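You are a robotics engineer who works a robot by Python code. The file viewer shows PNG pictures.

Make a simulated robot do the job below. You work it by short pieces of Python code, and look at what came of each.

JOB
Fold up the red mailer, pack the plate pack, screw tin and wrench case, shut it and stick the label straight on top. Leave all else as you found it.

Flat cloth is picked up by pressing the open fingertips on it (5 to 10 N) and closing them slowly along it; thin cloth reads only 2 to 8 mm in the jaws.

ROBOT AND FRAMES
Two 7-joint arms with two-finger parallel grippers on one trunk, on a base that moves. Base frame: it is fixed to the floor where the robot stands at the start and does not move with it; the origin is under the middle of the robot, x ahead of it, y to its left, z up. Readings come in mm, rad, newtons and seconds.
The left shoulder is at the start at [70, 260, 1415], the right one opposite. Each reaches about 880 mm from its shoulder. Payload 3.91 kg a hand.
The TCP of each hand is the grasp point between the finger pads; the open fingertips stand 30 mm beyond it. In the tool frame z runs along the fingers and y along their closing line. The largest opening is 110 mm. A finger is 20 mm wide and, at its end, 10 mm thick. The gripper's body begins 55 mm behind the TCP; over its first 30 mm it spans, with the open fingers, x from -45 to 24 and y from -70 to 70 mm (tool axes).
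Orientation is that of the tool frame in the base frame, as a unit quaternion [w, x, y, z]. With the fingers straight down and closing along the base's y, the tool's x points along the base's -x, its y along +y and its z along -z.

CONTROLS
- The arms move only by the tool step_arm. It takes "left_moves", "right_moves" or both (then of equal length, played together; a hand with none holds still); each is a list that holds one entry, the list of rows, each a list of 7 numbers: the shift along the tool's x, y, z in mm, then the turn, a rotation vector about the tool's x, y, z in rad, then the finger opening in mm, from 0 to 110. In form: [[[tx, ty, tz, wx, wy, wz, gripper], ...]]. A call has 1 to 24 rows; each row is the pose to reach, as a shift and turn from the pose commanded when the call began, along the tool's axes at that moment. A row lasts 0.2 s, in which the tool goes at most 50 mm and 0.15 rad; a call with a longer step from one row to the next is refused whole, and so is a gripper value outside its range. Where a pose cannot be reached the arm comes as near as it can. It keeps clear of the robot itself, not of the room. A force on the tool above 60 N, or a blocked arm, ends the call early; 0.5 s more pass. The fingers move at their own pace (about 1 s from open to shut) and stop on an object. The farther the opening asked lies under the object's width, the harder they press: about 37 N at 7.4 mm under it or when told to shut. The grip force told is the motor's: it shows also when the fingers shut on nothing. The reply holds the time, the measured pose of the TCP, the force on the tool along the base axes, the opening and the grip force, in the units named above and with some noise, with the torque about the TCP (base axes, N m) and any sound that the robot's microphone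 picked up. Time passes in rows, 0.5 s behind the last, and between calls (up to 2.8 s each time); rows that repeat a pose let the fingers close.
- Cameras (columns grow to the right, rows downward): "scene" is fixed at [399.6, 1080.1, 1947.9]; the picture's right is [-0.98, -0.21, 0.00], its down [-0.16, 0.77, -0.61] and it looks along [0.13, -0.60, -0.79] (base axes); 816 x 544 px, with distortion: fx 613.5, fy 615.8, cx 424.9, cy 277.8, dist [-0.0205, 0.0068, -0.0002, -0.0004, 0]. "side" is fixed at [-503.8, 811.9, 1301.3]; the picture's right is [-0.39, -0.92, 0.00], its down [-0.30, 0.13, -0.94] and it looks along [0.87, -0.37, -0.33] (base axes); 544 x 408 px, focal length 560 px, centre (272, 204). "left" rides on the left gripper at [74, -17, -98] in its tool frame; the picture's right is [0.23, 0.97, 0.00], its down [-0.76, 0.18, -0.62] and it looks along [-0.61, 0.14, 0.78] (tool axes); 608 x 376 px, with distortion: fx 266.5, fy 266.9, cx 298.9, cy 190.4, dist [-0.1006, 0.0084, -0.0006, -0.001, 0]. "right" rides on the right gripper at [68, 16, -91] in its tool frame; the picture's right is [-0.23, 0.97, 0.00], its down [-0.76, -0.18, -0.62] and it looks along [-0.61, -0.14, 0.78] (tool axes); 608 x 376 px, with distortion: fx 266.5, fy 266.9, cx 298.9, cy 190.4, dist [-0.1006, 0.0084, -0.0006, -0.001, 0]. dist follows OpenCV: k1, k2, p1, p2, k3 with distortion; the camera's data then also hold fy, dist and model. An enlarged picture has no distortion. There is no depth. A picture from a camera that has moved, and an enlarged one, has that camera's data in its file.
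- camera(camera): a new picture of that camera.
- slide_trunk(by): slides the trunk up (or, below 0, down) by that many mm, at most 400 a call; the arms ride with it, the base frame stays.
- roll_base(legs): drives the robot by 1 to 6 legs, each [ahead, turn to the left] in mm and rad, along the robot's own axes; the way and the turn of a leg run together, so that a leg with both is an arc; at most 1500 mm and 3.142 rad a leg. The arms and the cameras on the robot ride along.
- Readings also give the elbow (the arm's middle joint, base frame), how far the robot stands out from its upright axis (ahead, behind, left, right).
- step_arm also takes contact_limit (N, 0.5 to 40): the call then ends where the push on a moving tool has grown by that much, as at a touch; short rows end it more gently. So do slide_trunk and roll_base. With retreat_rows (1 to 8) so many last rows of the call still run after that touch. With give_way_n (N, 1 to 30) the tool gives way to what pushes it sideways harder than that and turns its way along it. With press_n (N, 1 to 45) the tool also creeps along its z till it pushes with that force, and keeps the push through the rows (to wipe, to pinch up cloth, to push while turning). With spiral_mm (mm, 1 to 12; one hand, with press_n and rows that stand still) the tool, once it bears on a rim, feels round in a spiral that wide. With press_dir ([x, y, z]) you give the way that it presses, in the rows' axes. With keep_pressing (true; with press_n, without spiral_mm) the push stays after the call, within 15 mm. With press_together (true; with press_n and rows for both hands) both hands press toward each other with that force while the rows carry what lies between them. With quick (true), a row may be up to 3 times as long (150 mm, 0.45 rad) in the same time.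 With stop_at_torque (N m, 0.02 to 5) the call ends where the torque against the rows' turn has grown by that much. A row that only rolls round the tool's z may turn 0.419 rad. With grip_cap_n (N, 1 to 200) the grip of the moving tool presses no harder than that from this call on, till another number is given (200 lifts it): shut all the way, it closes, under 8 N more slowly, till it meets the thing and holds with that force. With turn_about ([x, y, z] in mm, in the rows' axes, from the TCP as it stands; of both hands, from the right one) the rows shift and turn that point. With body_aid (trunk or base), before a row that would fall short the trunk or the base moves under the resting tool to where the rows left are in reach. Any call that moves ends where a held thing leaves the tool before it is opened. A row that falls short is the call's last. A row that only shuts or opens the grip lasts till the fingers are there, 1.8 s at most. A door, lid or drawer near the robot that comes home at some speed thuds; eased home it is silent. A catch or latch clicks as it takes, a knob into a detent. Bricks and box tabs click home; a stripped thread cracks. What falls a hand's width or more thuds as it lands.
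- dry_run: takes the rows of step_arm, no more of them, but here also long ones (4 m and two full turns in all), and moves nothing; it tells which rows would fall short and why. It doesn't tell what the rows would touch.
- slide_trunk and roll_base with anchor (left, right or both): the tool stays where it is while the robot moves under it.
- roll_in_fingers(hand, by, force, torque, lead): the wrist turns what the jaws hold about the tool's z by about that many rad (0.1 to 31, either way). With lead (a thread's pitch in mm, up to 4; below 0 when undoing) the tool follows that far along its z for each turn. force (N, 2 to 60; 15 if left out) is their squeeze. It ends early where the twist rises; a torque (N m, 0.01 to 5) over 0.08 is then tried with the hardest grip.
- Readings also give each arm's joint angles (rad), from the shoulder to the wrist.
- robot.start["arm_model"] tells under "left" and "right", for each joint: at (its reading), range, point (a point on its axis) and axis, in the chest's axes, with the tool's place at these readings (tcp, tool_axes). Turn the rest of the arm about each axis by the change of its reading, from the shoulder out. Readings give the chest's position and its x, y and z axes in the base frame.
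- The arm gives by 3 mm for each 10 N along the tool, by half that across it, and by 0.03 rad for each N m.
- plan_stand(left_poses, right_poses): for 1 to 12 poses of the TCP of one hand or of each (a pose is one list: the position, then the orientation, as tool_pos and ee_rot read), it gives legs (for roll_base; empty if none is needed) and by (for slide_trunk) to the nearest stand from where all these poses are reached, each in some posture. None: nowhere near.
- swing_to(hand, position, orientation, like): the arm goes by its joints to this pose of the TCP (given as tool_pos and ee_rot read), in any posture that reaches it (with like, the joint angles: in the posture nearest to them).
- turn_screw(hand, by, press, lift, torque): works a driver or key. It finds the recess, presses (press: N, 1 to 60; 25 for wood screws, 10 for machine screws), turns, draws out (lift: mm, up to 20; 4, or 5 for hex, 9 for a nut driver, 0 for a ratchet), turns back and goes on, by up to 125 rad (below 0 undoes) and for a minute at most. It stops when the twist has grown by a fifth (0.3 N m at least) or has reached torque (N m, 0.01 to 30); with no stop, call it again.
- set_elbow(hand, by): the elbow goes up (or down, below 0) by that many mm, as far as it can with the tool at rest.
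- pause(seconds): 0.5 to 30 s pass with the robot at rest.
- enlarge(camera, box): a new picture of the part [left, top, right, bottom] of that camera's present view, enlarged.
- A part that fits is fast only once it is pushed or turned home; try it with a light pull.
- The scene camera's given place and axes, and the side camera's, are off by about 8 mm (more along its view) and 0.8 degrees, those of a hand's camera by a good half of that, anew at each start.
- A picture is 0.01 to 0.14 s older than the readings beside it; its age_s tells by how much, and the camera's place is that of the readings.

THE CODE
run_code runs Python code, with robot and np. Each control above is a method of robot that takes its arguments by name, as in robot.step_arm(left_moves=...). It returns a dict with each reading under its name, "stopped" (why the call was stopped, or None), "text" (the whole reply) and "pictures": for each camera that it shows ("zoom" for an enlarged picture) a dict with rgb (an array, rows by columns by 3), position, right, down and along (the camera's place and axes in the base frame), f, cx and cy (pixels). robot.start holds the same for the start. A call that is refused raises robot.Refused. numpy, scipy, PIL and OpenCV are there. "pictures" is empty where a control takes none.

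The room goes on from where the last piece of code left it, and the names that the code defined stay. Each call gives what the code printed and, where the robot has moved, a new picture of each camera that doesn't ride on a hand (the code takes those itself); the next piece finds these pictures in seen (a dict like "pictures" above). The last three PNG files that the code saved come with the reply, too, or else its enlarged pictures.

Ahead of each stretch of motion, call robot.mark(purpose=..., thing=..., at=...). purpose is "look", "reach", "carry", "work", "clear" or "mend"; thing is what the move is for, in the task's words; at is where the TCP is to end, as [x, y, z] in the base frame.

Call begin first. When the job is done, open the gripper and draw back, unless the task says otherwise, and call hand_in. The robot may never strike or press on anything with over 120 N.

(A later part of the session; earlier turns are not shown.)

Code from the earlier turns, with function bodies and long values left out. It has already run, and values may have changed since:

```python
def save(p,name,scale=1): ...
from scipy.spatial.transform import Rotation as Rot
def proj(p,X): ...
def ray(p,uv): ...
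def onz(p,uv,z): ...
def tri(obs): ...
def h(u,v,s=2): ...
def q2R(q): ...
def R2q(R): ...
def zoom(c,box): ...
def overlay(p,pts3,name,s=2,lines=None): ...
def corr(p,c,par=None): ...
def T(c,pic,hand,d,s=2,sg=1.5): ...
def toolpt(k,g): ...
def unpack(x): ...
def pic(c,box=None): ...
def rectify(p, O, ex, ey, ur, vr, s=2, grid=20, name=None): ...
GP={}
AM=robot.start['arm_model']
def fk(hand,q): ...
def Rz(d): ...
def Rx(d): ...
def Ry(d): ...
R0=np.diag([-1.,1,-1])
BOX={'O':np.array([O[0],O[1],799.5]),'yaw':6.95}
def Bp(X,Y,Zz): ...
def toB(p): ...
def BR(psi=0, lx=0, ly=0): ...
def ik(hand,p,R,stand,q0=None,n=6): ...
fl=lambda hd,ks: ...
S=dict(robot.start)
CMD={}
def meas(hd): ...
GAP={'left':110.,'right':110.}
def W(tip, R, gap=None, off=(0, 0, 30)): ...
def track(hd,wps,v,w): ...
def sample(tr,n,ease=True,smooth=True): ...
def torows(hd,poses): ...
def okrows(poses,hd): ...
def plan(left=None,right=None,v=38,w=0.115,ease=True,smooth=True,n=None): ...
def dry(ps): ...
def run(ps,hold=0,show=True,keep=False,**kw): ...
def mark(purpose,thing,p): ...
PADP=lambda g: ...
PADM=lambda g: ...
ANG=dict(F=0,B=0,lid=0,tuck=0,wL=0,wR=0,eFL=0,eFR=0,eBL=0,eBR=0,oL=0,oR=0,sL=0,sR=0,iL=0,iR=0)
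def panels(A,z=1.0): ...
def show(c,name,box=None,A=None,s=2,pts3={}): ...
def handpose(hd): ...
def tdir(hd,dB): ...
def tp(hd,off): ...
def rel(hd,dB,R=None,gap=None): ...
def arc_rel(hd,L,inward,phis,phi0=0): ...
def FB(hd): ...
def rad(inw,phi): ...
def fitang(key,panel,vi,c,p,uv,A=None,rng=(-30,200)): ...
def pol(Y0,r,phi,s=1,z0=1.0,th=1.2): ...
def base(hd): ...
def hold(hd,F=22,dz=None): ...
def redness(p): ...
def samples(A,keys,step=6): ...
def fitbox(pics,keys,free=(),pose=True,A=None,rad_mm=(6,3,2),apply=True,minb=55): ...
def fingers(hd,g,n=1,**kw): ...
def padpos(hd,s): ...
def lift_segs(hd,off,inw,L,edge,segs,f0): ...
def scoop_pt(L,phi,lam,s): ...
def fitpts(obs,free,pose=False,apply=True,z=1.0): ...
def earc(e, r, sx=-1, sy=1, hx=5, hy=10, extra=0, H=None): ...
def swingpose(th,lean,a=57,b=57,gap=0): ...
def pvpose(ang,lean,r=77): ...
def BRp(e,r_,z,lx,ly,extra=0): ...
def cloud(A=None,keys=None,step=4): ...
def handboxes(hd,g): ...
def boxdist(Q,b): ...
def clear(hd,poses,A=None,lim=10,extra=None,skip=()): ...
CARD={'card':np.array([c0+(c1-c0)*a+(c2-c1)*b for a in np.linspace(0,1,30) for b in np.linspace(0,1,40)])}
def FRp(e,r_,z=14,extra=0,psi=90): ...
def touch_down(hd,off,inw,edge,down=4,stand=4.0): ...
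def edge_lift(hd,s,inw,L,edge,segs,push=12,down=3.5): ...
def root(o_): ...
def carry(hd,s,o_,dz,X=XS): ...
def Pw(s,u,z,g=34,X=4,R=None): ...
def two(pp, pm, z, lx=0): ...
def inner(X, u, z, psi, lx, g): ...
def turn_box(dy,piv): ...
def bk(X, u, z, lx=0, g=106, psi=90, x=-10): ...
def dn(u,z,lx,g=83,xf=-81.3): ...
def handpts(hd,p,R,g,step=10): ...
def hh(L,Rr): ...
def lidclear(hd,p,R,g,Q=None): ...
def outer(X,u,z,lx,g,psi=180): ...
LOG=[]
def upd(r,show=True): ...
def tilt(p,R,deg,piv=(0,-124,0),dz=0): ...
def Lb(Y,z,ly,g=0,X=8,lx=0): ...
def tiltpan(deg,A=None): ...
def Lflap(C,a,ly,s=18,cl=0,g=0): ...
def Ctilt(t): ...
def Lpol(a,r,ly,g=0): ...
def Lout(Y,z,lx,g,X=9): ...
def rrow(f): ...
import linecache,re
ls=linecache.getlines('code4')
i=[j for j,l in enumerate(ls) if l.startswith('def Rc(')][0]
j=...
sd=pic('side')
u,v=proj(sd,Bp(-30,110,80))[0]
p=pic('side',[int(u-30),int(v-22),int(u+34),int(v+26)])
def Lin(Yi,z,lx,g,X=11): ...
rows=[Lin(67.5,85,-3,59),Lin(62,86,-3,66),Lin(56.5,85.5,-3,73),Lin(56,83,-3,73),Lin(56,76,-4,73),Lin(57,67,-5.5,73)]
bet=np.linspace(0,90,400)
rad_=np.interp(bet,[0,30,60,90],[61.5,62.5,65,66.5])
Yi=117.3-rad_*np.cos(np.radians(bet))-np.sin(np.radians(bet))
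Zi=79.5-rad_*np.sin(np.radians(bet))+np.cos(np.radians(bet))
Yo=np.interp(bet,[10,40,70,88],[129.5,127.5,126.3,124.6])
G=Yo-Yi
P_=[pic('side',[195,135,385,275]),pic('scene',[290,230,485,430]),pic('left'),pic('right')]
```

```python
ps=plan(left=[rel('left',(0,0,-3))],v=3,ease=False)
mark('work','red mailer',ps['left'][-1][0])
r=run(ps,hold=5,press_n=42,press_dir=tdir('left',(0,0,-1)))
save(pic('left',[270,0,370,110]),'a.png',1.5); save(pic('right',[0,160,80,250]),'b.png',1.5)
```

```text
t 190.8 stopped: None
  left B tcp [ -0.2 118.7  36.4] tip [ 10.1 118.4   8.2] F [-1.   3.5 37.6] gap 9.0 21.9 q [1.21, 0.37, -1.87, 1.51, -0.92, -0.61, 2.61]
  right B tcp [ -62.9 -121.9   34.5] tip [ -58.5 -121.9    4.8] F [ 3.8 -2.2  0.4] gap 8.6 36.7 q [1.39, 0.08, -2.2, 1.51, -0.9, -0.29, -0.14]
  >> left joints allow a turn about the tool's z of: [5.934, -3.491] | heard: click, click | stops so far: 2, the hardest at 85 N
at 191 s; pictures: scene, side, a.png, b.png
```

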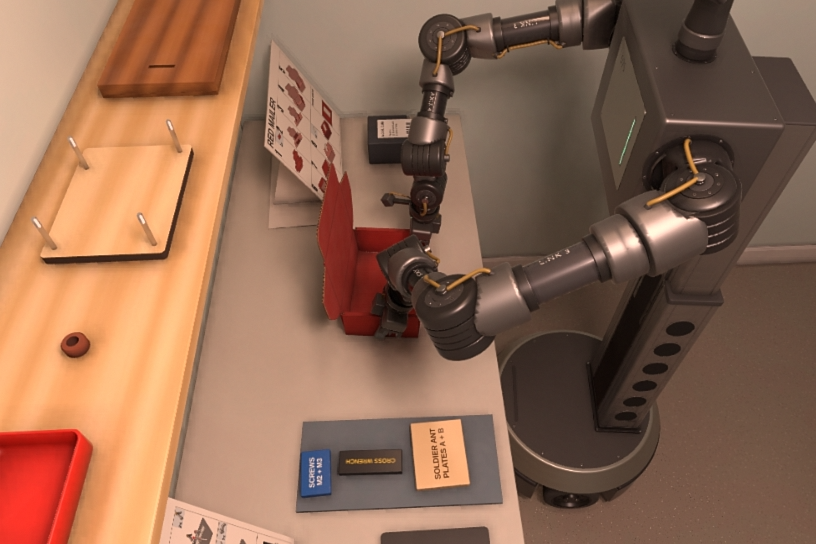

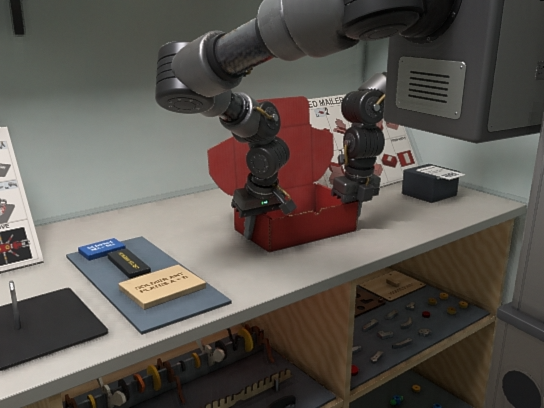

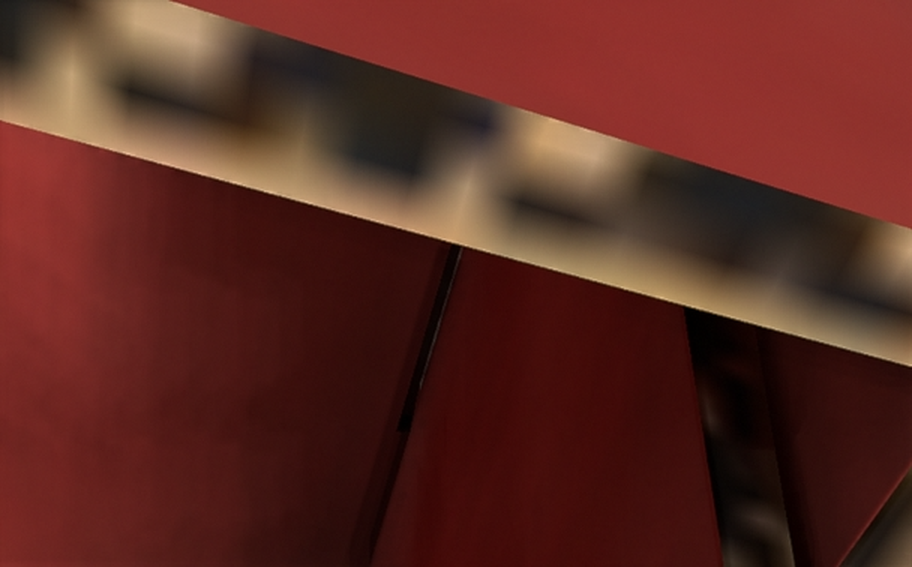

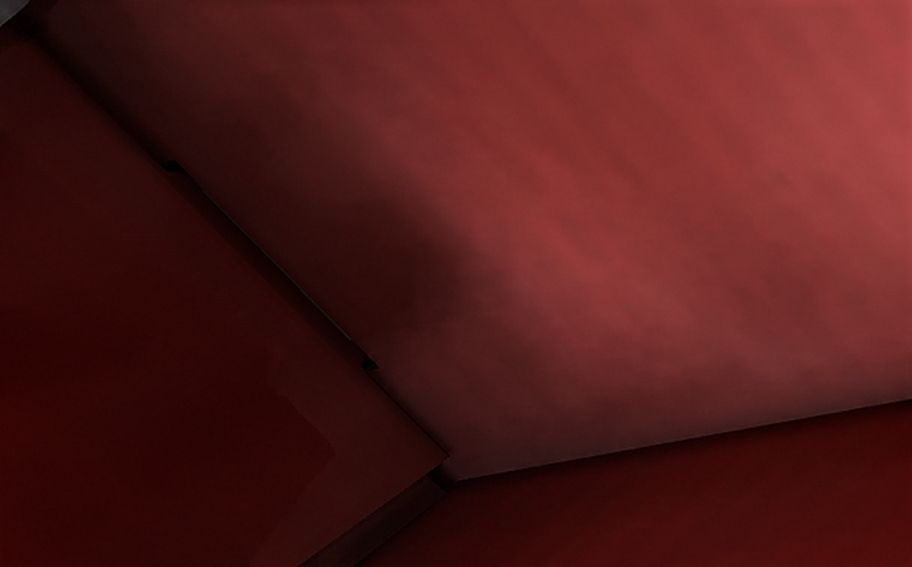

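```python
CMD.clear()
ANG.update(oL=90,sL=88,iL=92,oR=90,sR=88,iR=92,eFL=90,eBL=90)
P_=[pic('side',[195,85,385,275]),pic('scene',[290,150,485,420])]
fitbox(P_,['lid','wR','wL','tuck','bot','F','oL'],free=('B','F'),rad_mm=(5,3,2),apply=True); print(BOX)
def RB_(): return Rz(BOX['yaw'])
def lidf(gam,B=None):
    B=np.radians(ANG['B'] if B is None else B); g=np.radians(gam)
    return np.array([79+79*np.cos(B),0,1+79*np.sin(B)]),np.array([-np.sin(g),0,np.cos(g)]),np.array([-np.cos(g),0,-np.sin(g)])
def wingpose(s,gam,phi,g,lam=22,l=104,w=46,back=0,cam=1):
    H,lh,nh=lidf(gam); f,la=np.radians(phi),np.radians(lam); wh=s*np.array([0,1.,0])*np.cos(f)+nh*np.sin(f)
    z=-(lh*np.cos(la)+wh*np.sin(la)); x=cam*(wh*np.cos(la)-lh*np.sin(la)); R=RB_()@np.c_[x,np.cross(z,x),z]
    return W(H+[0,113*s,0]+l*lh+w*wh-back*z,R,g)
def tuckpose(gam,m,g,d=40,Y=90,cam=1):
    H,lh,nh=lidf(gam); _,th,_n=lidf(gam+m); z=np.array([0,-1.,0]); x=-cam*th
    return W(H+154*lh+d*th+[0,Y,0],RB_()@np.c_[x,np.cross(z,x),z],g)
print(GP)
```

```text
fit dX -0.8 dY -1.4 dyaw -0.45 {'B': np.float64(84.2), 'F': np.float64(87.1)} n [150, 67] mad 0.53
{'O': array([634.5, 262.2, 800.4]), 'yaw': np.float64(8.953270206518047)}
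{'pl_fR': array([418. , 551.5, 819.4]), 'pl_fL': array([380.6, 674.6, 819.5]), 'pl_bL': array([475.3, 703.9, 820.3]), 'pl_bR': array([512.3, 581.1, 820.2]), 'wr_fR': array([519.3, 634.5, 819. ]), 'wr_fL': array([508.4, 677.5, 819.8]), 'wr_bL': array([623.5, 703.5, 820.5]), 'wr_bR': array([633.6, 662.2, 820.4]), 'ti_fR': array([653.2, 661.8, 819.6]), 'ti_fL': array([629. , 741.3, 818.8]), 'ti_bL': array([681.1, 757.6, 818.6]), 'ti_bR': array([705.7, 677.7, 818.9]), 'mat_fR': array([357. , 522.5, 805.4]), 'mat_fL': array([315.3, 692.7, 805.7]), 'mat_bL': array([684.3, 782.9, 805.3]), 'mat_bR': array([725.8, 612.6, 805.2]), 'lab_fL': array([ 650.4, -204.8,  873.7]), 'lab_fR': array([ 669.4, -277.3,  874.5]), 'lab_bL': array([ 760.7, -176. ,  874.8])}
at 191 s; pictures: 421_zoom.png, 422_zoom.png
```

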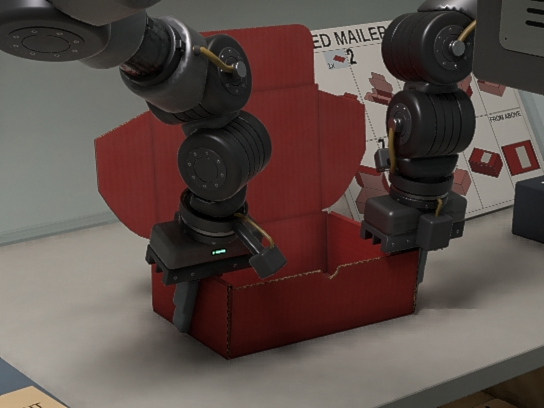

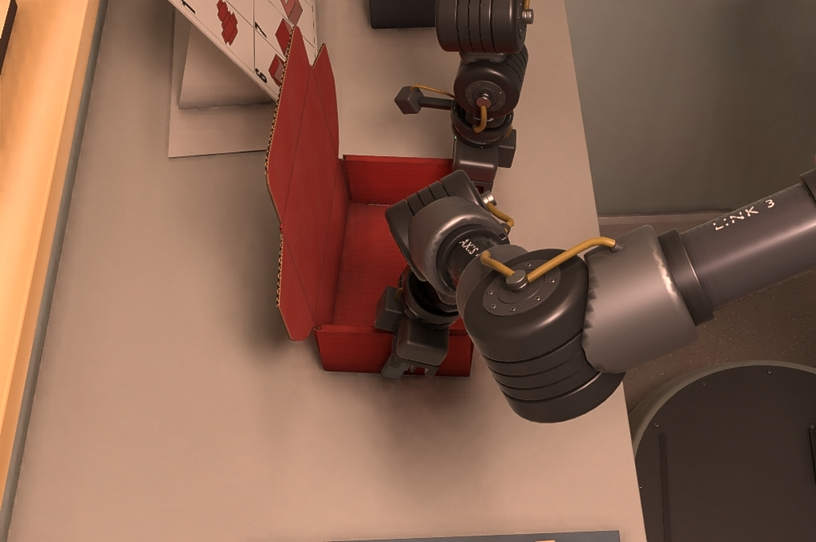

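```python
def dryw(name,**k):
    r=robot.dry_run(**{hd+'_moves':[torows(hd,w_)] for hd,w_ in k.items()}); print(name,':',r['text'][:500])
def good(k):
    c=[GP[k+'_'+n] for n in('fR','fL','bL','bR')]; ctr=np.mean(c,0); d=(c[3]-c[0]+c[2]-c[1])/2; e=(c[1]-c[0]+c[2]-c[3])/2
    return ctr,(np.degrees(np.arctan2(d[1],d[0]))*np.linalg.norm(d)+(np.degrees(np.arctan2(e[1],e[0]))-90)*np.linalg.norm(e))/(np.linalg.norm(d)+np.linalg.norm(e)),np.linalg.norm(d),np.linalg.norm(e)
for k in('pl','ti','wr'): print(k,good(k))
def G(k,psi,lx,g,z,up=0):
    c,yw,_,_=good(k); R=Rz(yw)@Ry(lx)@Rz(psi)@R0; return (np.array([c[0],c[1],z])-R@np.array([0,0,30+up]),R,g)
upL=W((-20,120,110),BR(0,-15),20)
dryw('plate',left=[upL,G('pl',-90,0,110,900),G('pl',-90,0,110,807.5),G('pl',-90,0,0,910),W((3,40,110),BR(-90),0),W((3,40,5),BR(-90),0),W((3,40,110),BR(-90),0)])
dryw('tin',left=[upL,G('ti',0,-15,100,880),G('ti',0,-15,100,809),G('ti',0,-15,0,910),W((5,40,110),BR(0,-15),0),W((5,40,20),BR(0,-15),0)])
dryw('tin90',left=[upL,G('ti',-90,0,100,880),G('ti',-90,0,100,809)])
dryw('wrench',left=[upL,G('wr',0,0,70,880),G('wr',0,0,70,808),G('wr',0,0,0,910),W((8,-70,110),BR(0,0),0),W((8,-70,5),BR(0,0),0)])
upR=W((-70,-120,110),BR(180,-8),20)
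g0=ANG['B']-90
def wingseq(s,lam=22,cam=1): return [wingpose(s,g0,0,30,lam,back=50,cam=cam),wingpose(s,g0,0,0,lam,cam=cam),wingpose(s,g0,45,0,lam,cam=cam),wingpose(s,g0,92,0,lam,cam=cam),wingpose(s,15,92,0,lam,cam=cam),wingpose(s,35,92,0,lam,cam=cam),wingpose(s,45,92,0,lam,cam=cam)]
dryw('wingR',right=[upR]+wingseq(-1)); dryw('wingL',left=[upL]+wingseq(1))
dryw('tuck',left=[upL,wingpose(1,35,92,20,back=50),tuckpose(35,0,30,Y=160),tuckpose(35,0,0),tuckpose(40,50,0),tuckpose(55,98,0),tuckpose(70,98,0)])
```

```text
pl (array([446.5, 627.8, 819.9]), np.float64(17.037887033233506), np.float64(98.95664487766177), np.float64(128.4755805755594))
ti (array([667.2, 709.6, 819. ]), np.float64(17.028057257560967), np.float64(54.727396425616966), np.float64(83.36007726273924))
wr (array([571.2, 669.4, 819.9]), np.float64(13.388418902457506), np.float64(117.85895671045122), np.float64(43.39464999317193))
plate : every row is in reach
tin : every row is in reach
tin90 : left hand would fall short: row 3 (row 3: joint 3 at its end (1 is at the shoulder); short by 24.0 mm and 0.0 rad; another posture of the arm reaches the last pose; with body_aid the robot looks for a place from which the rows are in reach)
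wrench : left hand would fall short: row 5, 6 (row 5: the arm would meet the other arm; short by 21.0 mm and 0.0 rad; the last pose is in reach with the trunk moved by 50.0 mm; with body_aid the robot looks for a place from which the rows are in reach)
wingR : right hand would fall short: row 8 (row 8: joint 3, 5 at its end (1 is at the shoulder); short by 26.0 mm and 0.227 rad; another posture of the arm reaches the last pose; with body_aid the robot looks for a place from which the rows are in reach)
wingL : left hand would fall short: row 6, 7, 8 (row 6: joint 5, 7 at its end (1 is at the shoulder); short by 19.0 mm and 0.122 rad; another posture of the arm reaches the last pose; with body_aid the robot looks for a place from which the rows are in reach)
tuck : left hand would fall short: row 2, 3, 6, 7 (row 2: joint 5, 7 at its end (1 is at the shoulder); short by 53.0 mm and 0.576 rad; another posture of the arm reaches the last pose; with body_aid the robot looks for a place from which the rows are in reach)
at 191 s; pictures: scene, side
```

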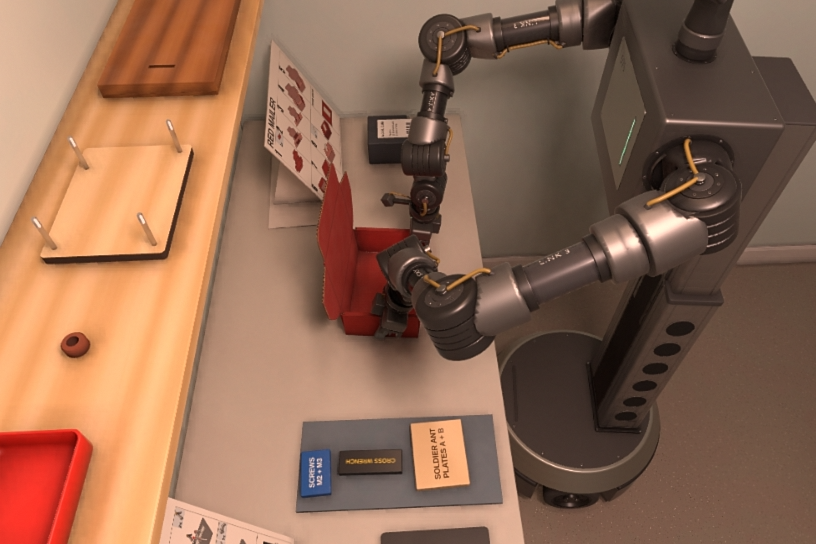

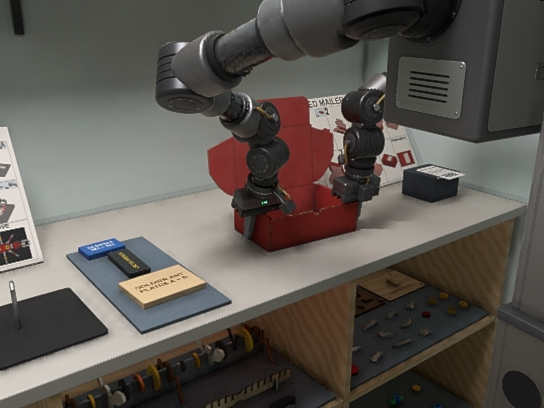

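```python
print(np.round(AM['left']['range'],2).tolist(), np.round(AM['right']['range'],2).tolist())
def short(**k):
    t=robot.dry_run(**{hd+'_moves':[torows(hd,w_)] for hd,w_ in k.items()})['text']
    return 'ok' if t.startswith('every') else re.sub(r'\(1 is at the shoulder\)|; with body_aid.*','',t[t.find('short:')+7:])[:170]
def wingseq(s,lam=22,cam=1,gs=(10,20,28,35)): return [wingpose(s,g0,0,30,lam,back=50,cam=cam),wingpose(s,g0,0,0,lam,cam=cam),wingpose(s,g0,45,0,lam,cam=cam),wingpose(s,g0,92,0,lam,cam=cam)]+[wingpose(s,g,92,0,lam,cam=cam) for g in gs]
for cam in(1,-1):
    for lam in(0,10,22,35):
        print('cam',cam,'lam',lam,'| R',short(right=[upR]+wingseq(-1,lam,cam)),'| L',short(left=[upL,W((30,200,230),BR(-90),20)]+wingseq(1,lam,cam)))
```

```text
[[-1.15, 2.97], [-0.4, 2.57], [-2.57, 2.57], [0.03, 2.51], [-1.47, 1.47], [-2.01, 2.01], [-3.0, 3.0]] [[-1.15, 2.97], [-0.4, 2.57], [-2.57, 2.57], [0.03, 2.51], [-1.47, 1.47], [-2.01, 2.01], [-3.0, 3.0]]
cam 1 lam 0 | R row 5, 6 (row 5: joint 3, 7 at its end ; short by 2.0 mm and 0.192 rad; another posture of the arm reaches the last pose | L row 9, 10 (row 9: joint 5, 7 at its end ; short by 11.0 mm and 0.07 rad; another posture of the arm reaches the last pose
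cam 1 lam 10 | R row 5, 6 (row 5: joint 3, 7 at its end ; short by 1.0 mm and 0.105 rad; another posture of the arm reaches the last pose | L row 8, 9, 10 (row 8: joint 5, 7 at its end ; short by 13.0 mm and 0.087 rad; another posture of the arm reaches the last pose
cam 1 lam 22 | R ok | L row 7, 8, 9, 10 (row 7: joint 5, 7 at its end ; short by 7.0 mm and 0.052 rad; another posture of the arm reaches the last pose
cam 1 lam 35 | R row 8, 9 (row 8: joint 3, 5 at its end ; short by 12.0 mm and 0.087 rad; another posture of the arm reaches the last pose | L row 7, 8, 9, 10 (row 7: joint 5, 7 at its end ; short by 26.0 mm and 0.175 rad; another posture of the arm reaches the last pose
cam -1 lam 0 | R ok | L row 3, 4, 5, 6 (row 3: joint 5, 7 at its end ; short by 26.0 mm and 0.977 rad; another posture of the arm reaches the last pose
cam -1 lam 10 | R ok | L row 3, 4, 5, 6 (row 3: joint 5, 7 at its end ; short by 20.0 mm and 0.855 rad; another posture of the arm reaches the last pose
cam -1 lam 22 | R ok | L row 3, 4, 5, 6, 10 (row 3: joint 5, 7 at its end ; short by 15.0 mm and 0.663 rad; another posture of the arm reaches the last pose
cam -1 lam 35 | R row 8, 9 (row 8: joint 3, 5 at its end ; short by 12.0 mm and 0.087 rad; another posture of the arm reaches the last pose | L row 3, 4, 5, 6, 9, 10 (row 3: joint 5, 7 at its end ; short by 9.0 mm and 0.436 rad; another posture of the arm reaches the last pose
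at 191 s; pictures: scene, side
```

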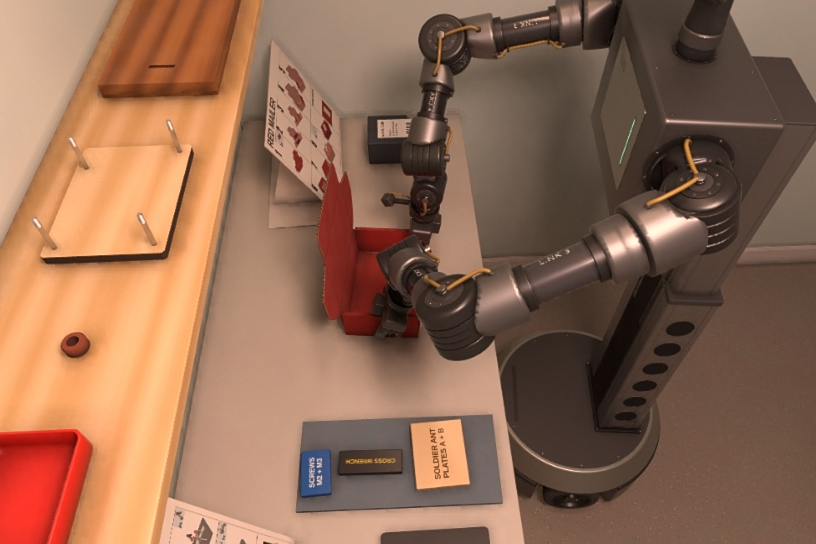

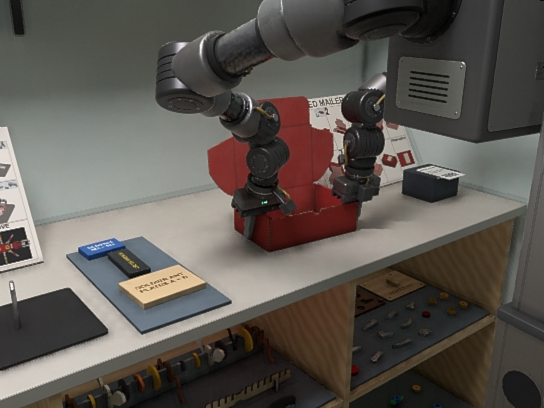

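```python
from scipy.spatial.transform import Slerp
def chain(hd,wps,cz,q0=None,stand=None,step=0.35):
    st=stand or (95.9,141.3,0.149); q=np.array(S[hd+'_joint angles'] if q0 is None else q0); p,R,_=fk(hd,q); Rb=Rz(np.degrees(st[2])) if False else None
    out=[]; prev=None
    for w_ in wps:
        n=1 if prev is None else max(1,int(np.ceil(max(Rot.from_matrix(prev[1].T@w_[1]).magnitude()/step,np.linalg.norm(prev[0]-w_[0])/100))))
        for i in range(1,n+1):
            if prev is None: pp,RR=w_[0],w_[1]
            else: f=i/n; pp=prev[0]*(1-f)+w_[0]*f; RR=prev[1]@Rot.from_rotvec(Rot.from_matrix(prev[1].T@w_[1]).as_rotvec()*f).as_matrix()
            q,e,m,P=ik(hd,pp,RR,(st[0],st[1],np.degrees(st[2]),cz),q0=q,n=1)
        out.append((q,e,m,P)); prev=w_
    return out
o=chain('left',[(*meas('left'),0)],1331); print(o[0][0].round(2),o[0][1],S['left_joint angles'])
def rep(o): return ' '.join('%.2f%s'%(m,'!' if e>3 else '') for q,e,m,P in o)+'  qend '+str(o[-1][0].round(1).tolist())
for cz in(1331,1430):
    for lam in(10,22):
        print(cz,lam,'L+',rep(chain('left',[upL,W((30,200,230),BR(-90),20)]+wingseq(1,lam,1),cz)))
        print(cz,lam,'L-',rep(chain('left',[upL,W((30,200,230),BR(-90),20),W((30,200,230),BR(-200),20)]+wingseq(1,lam,-1),cz)))
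        print(cz,lam,'R+',rep(chain('right',[upR]+wingseq(-1,lam,1),cz)))
        print(cz,lam,'R-',rep(chain('right',[upR]+wingseq(-1,lam,-1),cz)))
```

```text
[ 0.9  0.4 -1.4  1.5 -1.1 -0.8  2.3] 0.017256535352712377 [1.213, 0.374, -1.873, 1.506, -0.923, -0.609, 2.609]
1331 10 L+ 0.06 0.34 0.36 0.37 0.37 0.24 0.00 0.00! 0.00! 0.00!  qend [1.1, 0.5, -1.5, 2.0, -1.5, -1.3, 3.0]
1331 10 L- 0.06 0.34 0.34 0.29 0.34 0.39 0.36 0.37 0.35 0.31 0.23  qend [1.5, 0.2, -2.2, 2.0, -1.2, -1.1, 0.4]
1331 10 R+ 0.37 0.34 0.39 0.37 0.21 0.00 0.00! 0.00! 0.00!  qend [1.1, 0.3, -1.5, 1.8, -1.5, -1.3, 3.0]
1331 10 R- 0.37 0.29 0.33 0.39 0.35 0.36 0.33 0.27 0.18  qend [1.6, -0.1, -2.3, 1.9, -1.3, -0.9, 0.6]
1331 22 L+ 0.06 0.34 0.42 0.44 0.45 0.12 0.00! 0.00! 0.44 0.45  qend [1.2, 0.5, -2.0, 2.1, -0.4, -1.5, 2.4]
1331 22 L- 0.06 0.34 0.34 0.39 0.44 0.47 0.37 0.35 0.28 0.15 0.00!  qend [1.5, -0.1, -2.6, 2.0, -1.5, -1.2, 1.0]
1331 22 R+ 0.37 0.44 0.46 0.45 0.07 0.00! 0.00! 0.43 0.41  qend [1.1, 0.4, -1.8, 2.0, -0.3, -1.6, 2.1]
1331 22 R- 0.37 0.44 0.47 0.47 0.36 0.32 0.24 0.12 0.00  qend [1.6, -0.3, -2.6, 1.9, -1.5, -1.0, 1.1]
1430 10 L+ 0.31 0.35 0.38 0.39 0.39 0.27 0.28 0.25 0.70 0.70  qend [0.6, 0.5, -1.4, 1.8, 0.5, -1.2, 1.0]
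1430 10 L- 0.31 0.35 0.36 0.31 0.30 0.41 0.36 0.39 0.40 0.59 0.69  qend [0.9, 0.6, -1.7, 1.8, -0.0, -1.3, -1.4]
1430 10 R+ 0.37 0.33 0.24 0.38 0.24 0.22 0.15 0.61 0.69  qend [0.6, 0.3, -1.5, 1.7, 0.6, -1.3, 1.0]
1430 10 R- 0.37 0.27 0.21 0.40 0.34 0.36 0.35 0.41 0.65  qend [0.9, 0.4, -1.7, 1.7, -0.2, -1.4, -1.3]
1430 22 L+ 0.31 0.35 0.46 0.50 0.49 0.29 0.26 0.68 0.63 0.55  qend [0.2, 0.3, -1.1, 1.7, 0.9, -0.9, 0.3]
1430 22 L- 0.31 0.35 0.36 0.39 0.38 0.52 0.39 0.41 0.67 0.60 0.29  qend [0.7, 0.4, -1.9, 1.7, 1.2, -1.1, -2.3]
1430 22 R+ 0.37 0.48 0.47 0.48 0.24 0.15 0.62 0.55 0.32  qend [0.4, 0.2, -1.4, 1.6, 1.1, -1.0, 0.4]
1430 22 R- 0.37 0.42 0.38 0.51 0.36 0.34 0.44 0.62 0.36  qend [1.2, 0.1, -2.2, 1.7, -0.5, -1.4, -0.4]
at 191 s; pictures: none, as the robot has not moved
```

```python
def wingseq(s,lam=15,cam=-1,gs=(10,20,28,33),l=110): return [wingpose(s,g0,0,30,lam,l,back=40,cam=cam),wingpose(s,g0,0,0,lam,l,cam=cam),wingpose(s,g0,45,0,lam,l,cam=cam),wingpose(s,g0,92,0,lam,l,cam=cam)]+[wingpose(s,g,92,0,lam,l,cam=cam) for g in gs]
pre=[upL,W((30,200,230),BR(-90),20),W((30,200,230),BR(-200),20)]+wingseq(1)
o=chain('left',pre,1331); print(rep(o)); qw=o[-1][0]
for cam in(1,-1):
    seq=[pre[-1],wingpose(1,33,92,20,15,110,back=40,cam=-1),tuckpose(33,0,30,Y=170,cam=cam),tuckpose(33,0,0,cam=cam),tuckpose(38,50,0,cam=cam),tuckpose(55,98,0,cam=cam),tuckpose(70,98,0,cam=cam),tuckpose(70,98,0,Y=150,cam=cam)]
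    o=chain('left',seq,1331,q0=qw); print(cam,rep(o)); print([q.round(1).tolist() for q,*_ in o[2:7]], 'turn',np.degrees(Rot.from_matrix(seq[1][1].T@seq[2][1]).magnitude()).round())
print('R',rep(chain('right',[upR]+wingseq(-1),1331)))
for s,hd in((1,'left'),(-1,'right')):
    sq=[wingpose(s,g0,f,2,15,110,cam=-1) for f in(0,20,45,70,92)]
    clear(hd,sq,A=lambda i:dict(ANG,wL=[0,20,45,70,92][i],wR=[0,20,45,70,92][i]),lim=25,extra=CARD,skip=(('fing','wL'),('fing','wR')))
print(hh(wingpose(1,g0,0,2,15,110,cam=-1),wingpose(-1,g0,0,2,15,110,cam=-1)),hh(wingpose(1,33,92,2,15,110,cam=-1),wingpose(-1,33,92,2,15,110,cam=-1)))
sc=pic('scene')
for uv in[(262,0),(230,150),(165,500)]:
    print([np.round(onz(sc,uv,z)@np.array([np.cos(np.radians(13.8)),np.sin(np.radians(13.8)),0])).tolist() for z in(1300,1350,1400,1450)])
```

```text
0.06 0.34 0.34 0.34 0.38 0.42 0.36 0.36 0.33 0.26 0.17  qend [1.6, 0.1, -2.4, 2.1, -1.3, -1.1, 0.6]
1 0.17 0.00 0.88 0.91 0.92 1.01 0.86 0.81  qend [0.8, 0.7, -1.7, 1.1, 0.4, 1.2, -1.9]
[[0.8, 0.9, -1.1, 1.4, -0.6, 1.1, 0.1], [0.8, 0.8, -1.1, 1.5, -0.6, 0.9, 0.1], [0.7, 0.8, -1.1, 1.5, -0.5, 0.9, -0.9], [0.8, 0.7, -1.5, 1.3, -0.1, 1.0, -1.9], [0.8, 0.7, -1.7, 1.2, 0.2, 1.1, -2.0]] turn 128.0
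-1 0.17 0.00 0.00! 0.00! 0.00! 0.00! 0.00! 0.00!  qend [1.4, 0.0, -2.6, 2.4, -1.5, -2.0, -2.6]
[[1.7, 0.1, -2.6, 2.5, -1.5, -2.0, -0.1], [1.7, -0.1, -2.6, 2.5, -1.5, -2.0, 0.0], [1.7, -0.1, -2.6, 2.5, -1.5, -2.0, -1.0], [1.5, -0.1, -2.6, 2.4, -1.5, -2.0, -2.3], [1.4, -0.1, -2.6, 2.3, -1.5, -2.0, -2.6]] turn 113.0
R 0.37 0.36 0.39 0.43 0.36 0.35 0.30 0.22 0.13  qend [1.6, -0.1, -2.3, 1.9, -1.3, -0.9, 0.7]
left near: cam-tuck 20@4
right near: cam-tuck 14@4
(np.float64(176.58999400568862), 'cam') (np.float64(106.80056137714129), 'body')
[[913.0], [892.0], [871.0], [851.0]]
[[910.0], [890.0], [869.0], [849.0]]
[[899.0], [879.0], [860.0], [840.0]]
at 191 s; pictures: none, as the robot has not moved
```

```python
nn=np.array([np.cos(np.radians(13.8)),np.sin(np.radians(13.8)),0])
oL_=chain('left',pre,1331); oR_=chain('right',[upR]+wingseq(-1),1331)
for nm,o,idx in(('L',oL_,(3,4,5)),('R',oR_,(1,2,3))):
    for i in idx: print(nm,i,[(round(p@nn),round(p[2])) for p in o[i][3]])
# present arm for comparison
o=chain('left',[(*meas('left'),0)],1331); print([(round(p@nn),round(p[2])) for p in o[0][3]])
sc=pic('scene'); overlay(sc,{'%d'%i:p for i,p in enumerate(oL_[3][3][3:])}|{'r%d'%i:p for i,p in enumerate(oR_[1][3][3:])},'a.png',1)
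save(pic('side',[0,0,272,204]),'b.png',1.5)
```

```text
L 3 [(214, 1331), (220, 1331), (330, 1351), (594, 1380), (788, 1308), (821, 1239), (814, 1186)]
L 4 [(214, 1331), (220, 1331), (331, 1342), (597, 1351), (786, 1272), (816, 1201), (810, 1148)]
L 5 [(214, 1331), (220, 1331), (327, 1341), (585, 1352), (725, 1284), (741, 1208), (745, 1154)]
R 1 [(179, 1331), (172, 1331), (282, 1349), (545, 1375), (748, 1307), (783, 1239), (778, 1186)]
R 2 [(179, 1331), (172, 1331), (283, 1341), (548, 1346), (748, 1270), (780, 1201), (775, 1148)]
R 3 [(179, 1331), (172, 1331), (279, 1340), (537, 1352), (691, 1283), (710, 1208), (715, 1154)]
[(214, 1331), (220, 1331), (308, 1269), (523, 1123), (646, 1078), (623, 1015), (642, 963)]
at 191 s; pictures: a.png, b.png
```

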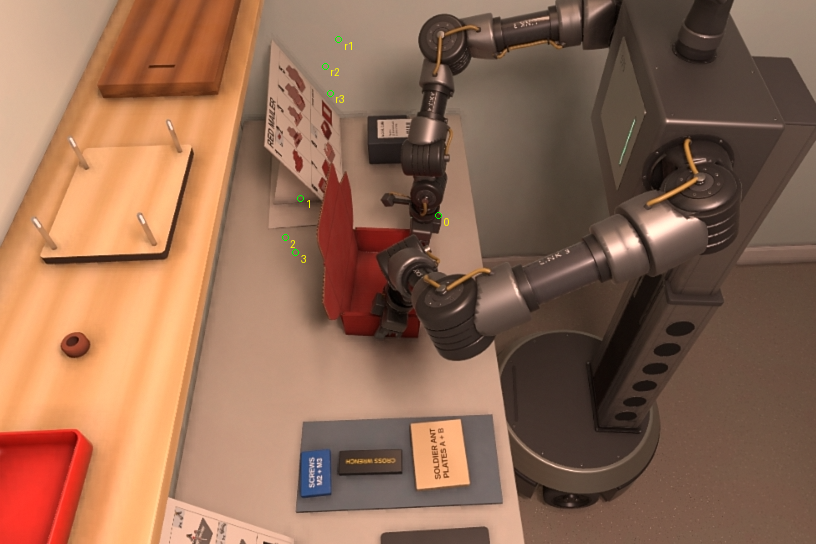

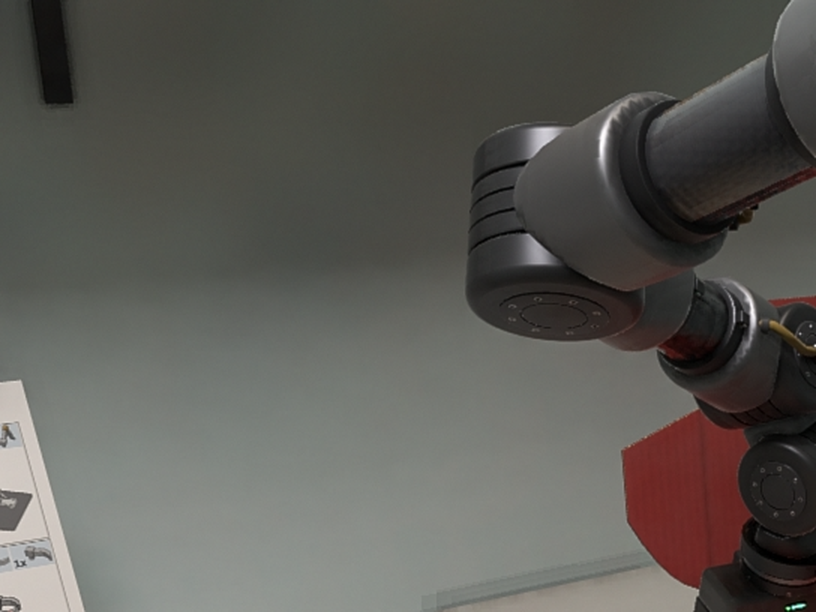

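```python
CMD.clear()
def along(hd,d,g=None):
    p,R=meas(hd); return (p-R[:,2]*d,R,g)
cpl,ypl,_,_=good('pl')
def Gp(c,yw,psi,lx,g,z,up=0,d=(0,0)):
    R=Rz(yw)@Ry(lx)@Rz(psi)@R0; return (np.array([c[0]+d[0],c[1]+d[1],z])-R@np.array([0,0,30+up]),R,g)
wl=[along('left',45,22),along('left',92,22),W((-80,230,130),BR(-40,-8),110),Gp(cpl,ypl,-90,0,110,905),Gp(cpl,ypl,-90,0,110,865)]
WAITR=W((70,-265,265),BR(270,0,-8),30)
wr=[along('right',45,22),along('right',92,22),W((-40,-200,170),BR(215,-4),30),WAITR]
ps=plan(left=wl,right=wr,v=40,w=0.12); print(len(ps['left']),[round(p[2]) for p in ps['left']]); dry(ps)
clear('left',ps['left'],A=ANG,lim=12,extra=CARD); clear('right',ps['right'],A=ANG,lim=12,extra=CARD)
print([np.round(toB(p[0]+p[1]@np.array([0,0,30]))).tolist() for p in ps['left'][:6]])
print([np.round(toB(p[0]+p[1]@np.array([0,0,30]))).tolist() for p in ps['right'][:7]])
```

```text
16 [22, 22, 22, 110, 110, 110, 110, 110, 110, 110, 110, 110, 110, 110, 110, 110]
dry(16 rows): every row is in reach
left near: fing-iL 8@1, fing-oL 8@0, fing-eFL 11@1, fing-eBL 11@0
right near: fing-F 5@0, fing-iR 7@1, fing-oR 9@0, fing-eFR 10@1
[[4.0, 120.0, 21.0], [-6.0, 120.0, 51.0], [-18.0, 120.0, 88.0], [-31.0, 124.0, 103.0], [-43.0, 137.0, 113.0], [-54.0, 158.0, 121.0]]
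[[-61.0, -121.0, 29.0], [-65.0, -121.0, 59.0], [-70.0, -121.0, 94.0], [-69.0, -127.0, 115.0], [-65.0, -143.0, 132.0], [-57.0, -165.0, 146.0], [-48.0, -188.0, 159.0]]
at 191 s; pictures: scene, side
```

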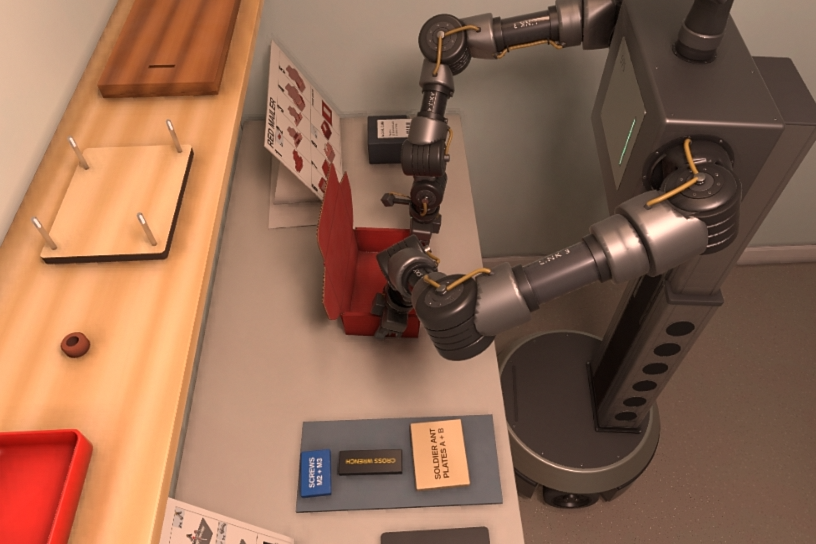

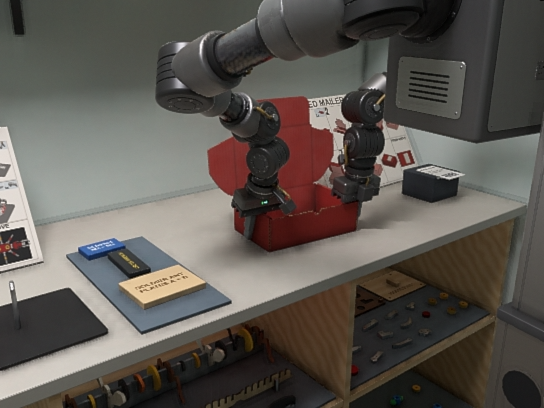

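```python
mark('clear','red mailer',meas('left')[0])
r=robot.step_arm(left_moves=[[[0,0,0,0,0,0,22.]]],right_moves=[[[0,0,0,0,0,0,22.]]]); upd(r,False); GAP.update(left=22,right=22)
ps=plan(left=wl,right=wr,v=40,w=0.12)
mark('reach','plate pack',ps['left'][-1][0])
r=run(ps)
P_=[pic('side',[195,85,385,275]),pic('scene',[290,150,485,420]),pic('left')]
fitbox(P_[:2],['lid','wR','wL','tuck','bot','F','oL','oR'],free=('B','F'),rad_mm=(5,3,2),apply=True); print(BOX)
PL=lambda k:[GP[k+'_'+n] for n in('fR','fL','bL','bR','fR')]
overlay(P_[2],{},'a.png',2,lines=[PL('pl'),PL('wr'),PL('ti')])
sc=pic('scene',[330,205,450,345]); save(sc,'b.png',1.5)
```

```text
t 197.2 stopped: None
  left B tcp [-131.8  393.4   74. ] tip [-131.5  393.1   44. ] F [-0.7  0.1 -0.2] gap 109.5 0.0 q [1.34, 1.05, -1.98, 1.8, -0.99, -0.24, 0.86]
  right B tcp [  68.6 -270.9  293.6] tip [  68.5 -266.6  263.9] F [-0.4 -0.8  0.8] gap 30.1 0.1 q [1.91, 0.4, -2.21, 1.37, -1.0, 0.49, -2.14]
  >> left joints allow a turn about the tool's z of: [3.84, -2.094] | right joints allow a turn about the tool's z of: [5.236, -1.047] | stops so far: 2, the hardest at 85 N
fit dX 2.5 dY 1.5 dyaw -0.13 {'B': np.float64(84.5), 'F': np.float64(88.4)} n [305, 308] mad 0.52
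{'O': array([636.8, 264. , 800.4]), 'yaw': np.float64(8.824586518977734)}
at 197 s; pictures: scene, side, a.png, b.png
```

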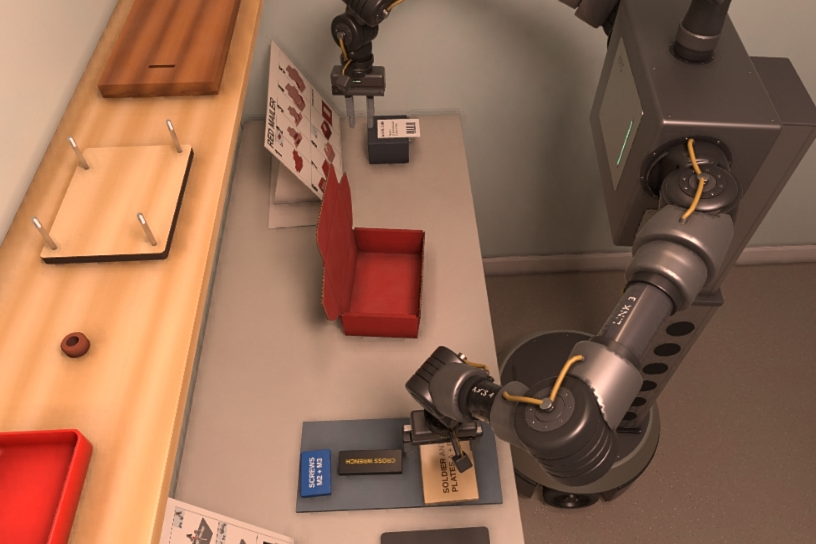

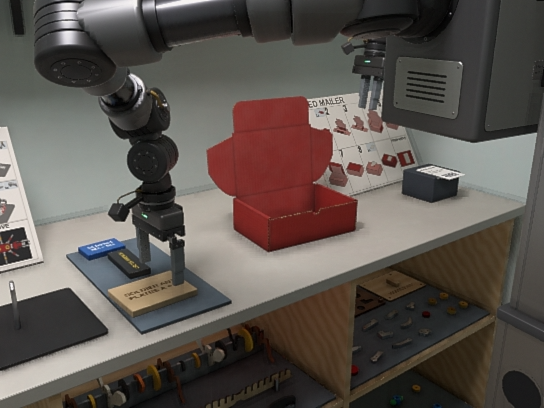

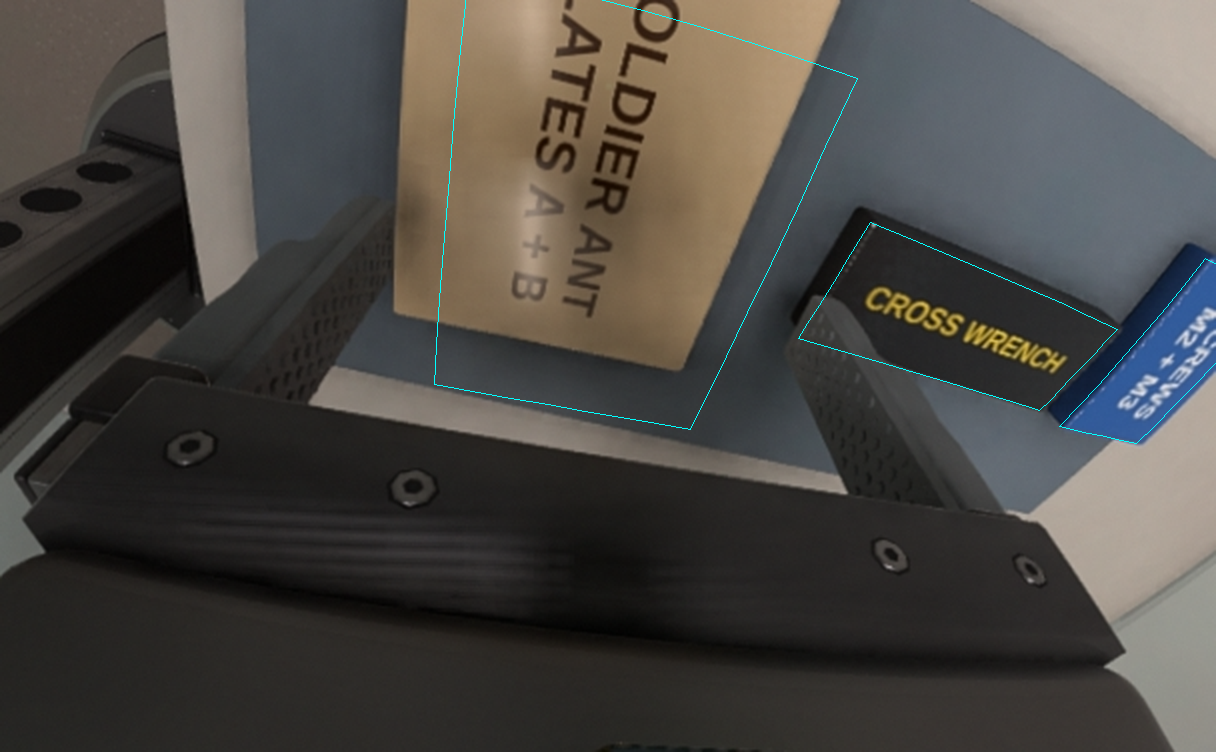

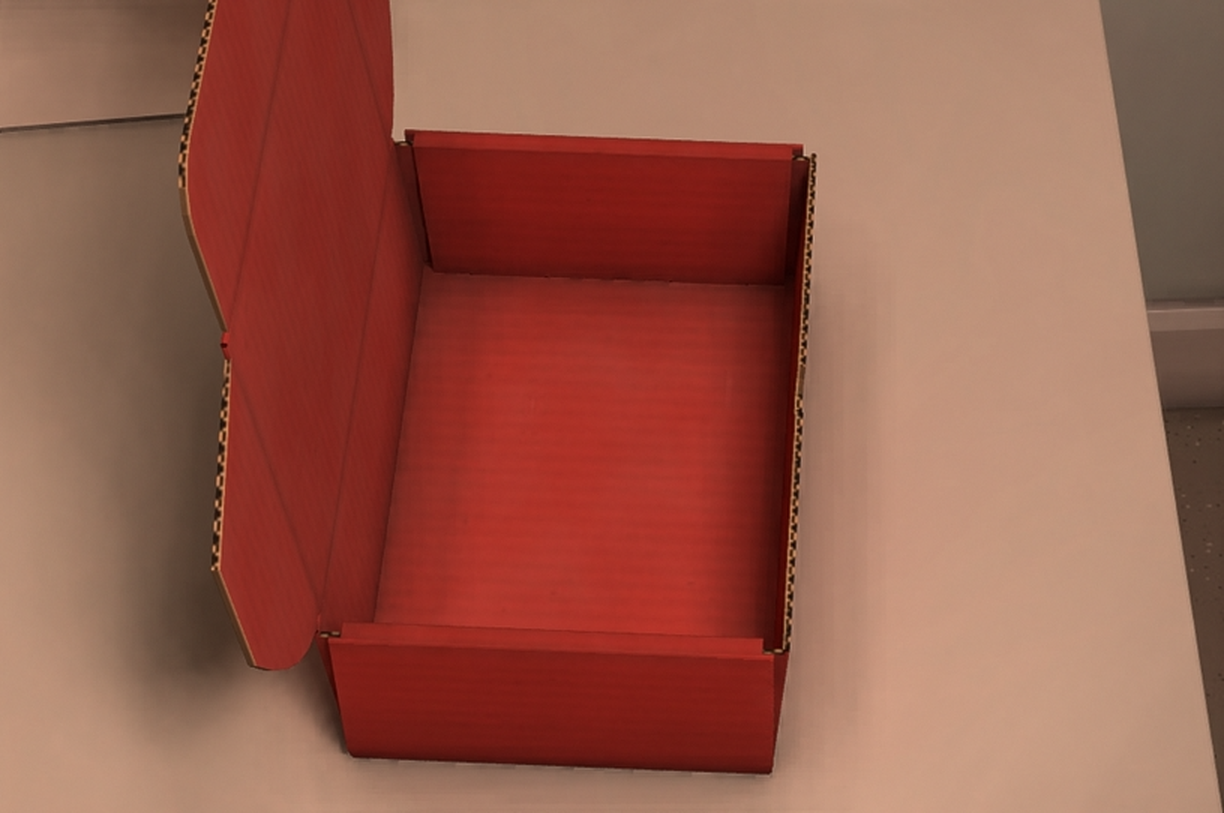

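```python
print(LOG[-2]); print(); print(LOG[-1])
tgt=ps['left'][-1]; p,R=meas('left'); print('err',p-tgt[0],np.degrees(Rot.from_matrix(R@tgt[1].T).as_rotvec()))
print([np.round(toB(p_[0]+p_[1]@np.array([0,0,30]))).tolist() for p_ in ps['left']])
print([round(p_[2]) for p_ in ps['left']])
sd=pic('side',[85,215,245,335]); save(sd,'a.png',2)
sc=pic('scene',[380,400,530,520]); save(sc,'b.png',1.5)
```

```text
t: 193.3
left_tool_pos: [615.7, 380.2, 836.9]
left_ee_rot: [0.171, -0.077, 0.982, 0.011]
left_force: [-0.7, 0.4, 2.1]
left_mean force: [-0.65, 0.1, 1.99]
left_ft_torque: [-0.03, 0.08, -0.02]
left_finger_gap: 22.1
left_grasp_force: 0.1
left_joint angles: [1.215, 0.375, -1.864, 1.511, -0.942, -0.607, 2.615]
left_elbow: [445.2, 571.0, 1193.8]
right_tool_pos: [594.4, 134.9, 835.2]
right_ee_rot: [-0.006, 0.994, 0.079, 0.073]
right_force: [-0.2, -0.1, -0.1]
right_mean force: [0.22, -0.1, 0.43]
right_ft_torque: [0.02, 0.0, 0.02]
right_finger_gap: 21.7
right_grasp_force: 0.0
right_joint angles: [1.389, 0.086, -2.196, 1.522, -0.902, -0.297, -0.141]
right_elbow: [572.0, -54.4, 1240.5]
left joints allow a turn about the tool's z of: [5.934, -3.665]
right joints allow a turn about the tool's z of: [3.491, -2.967]
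trunk travel left (down, up): [-838.0, 102.0]
robot x, y, heading: [98.1, 145.0, 0.153]
stands out: [572.0, 284.0, 447.0, 340.0]
chest position: [97.6, 143.5, 1328.5]
chest axes: [[0.989, 0.1482, 0.0001], [-0.1482, 0.989, -0.0001], [-0.0001, 0.0, 1.0]]
stops so far: 2, the hardest at 85 N

t: 197.2
left_tool_pos: [443.1, 630.2, 874.4]
left_ee_rot: [0.007, 0.592, 0.806, 0.001]
left_force: [-0.7, 0.0, -0.2]
left_ft_torque: [-0.02, -0.02, 0.02]
left_finger_gap: 109.5
left_grasp_force: 0.0
left_joint angles: [1.34, 1.051, -1.976, 1.803, -0.986, -0.244, 0.857]
left_elbow: [285.0, 748.9, 1269.9]
right_tool_pos: [744.5, 5.2, 1094.0]
right_ee_rot: [-0.056, 0.645, 0.76, 0.046]
right_force: [-0.3, -0.9, 0.8]
right_ft_torque: [-0.01, -0.01, 0.02]
right_finger_gap: 30.1
right_grasp_force: 0.1
right_joint angles: [1.909, 0.398, -2.21, 1.37, -1.005, 0.487, -2.142]
right_elbow: [564.9, -177.1, 1430.7]
left joints allow a turn about the tool's z of: [3.84, -2.094]
right joints allow a turn about the tool's z of: [5.236, -1.047]
trunk travel left (down, up): [-838.0, 102.0]
robot x, y, heading: [98.1, 145.0, 0.153]
stands out: [675.0, 284.0, 652.0, 468.0]
chest position: [97.3, 143.3, 1328.7]
chest axes: [[0.9889, 0.1483, 0.0004], [-0.1483, 0.9889, 0.0001], [-0.0003, -0.0002, 1.0]]
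stops so far: 2, the hardest at 85 N
err [ -3.4   2.4 -20.6] [-0.4 -0.7  0.4]
[[-1.0, 118.0, 31.0], [-12.0, 119.0, 61.0], [-24.0, 119.0, 94.0], [-36.0, 124.0, 105.0], [-48.0, 139.0, 115.0], [-58.0, 160.0, 122.0], [-68.0, 187.0, 127.0], [-78.0, 215.0, 130.0], [-88.0, 243.0, 130.0], [-100.0, 279.0, 128.0], [-112.0, 317.0, 125.0], [-121.0, 351.0, 120.0], [-128.0, 376.0, 115.0], [-132.0, 387.0, 108.0], [-132.0, 389.0, 94.0], [-132.0, 389.0, 65.0]]
[22, 22, 22, 110, 110, 110, 110, 110, 110, 110, 110, 110, 110, 110, 110, 110]
at 197 s; pictures: a.png, b.png
```

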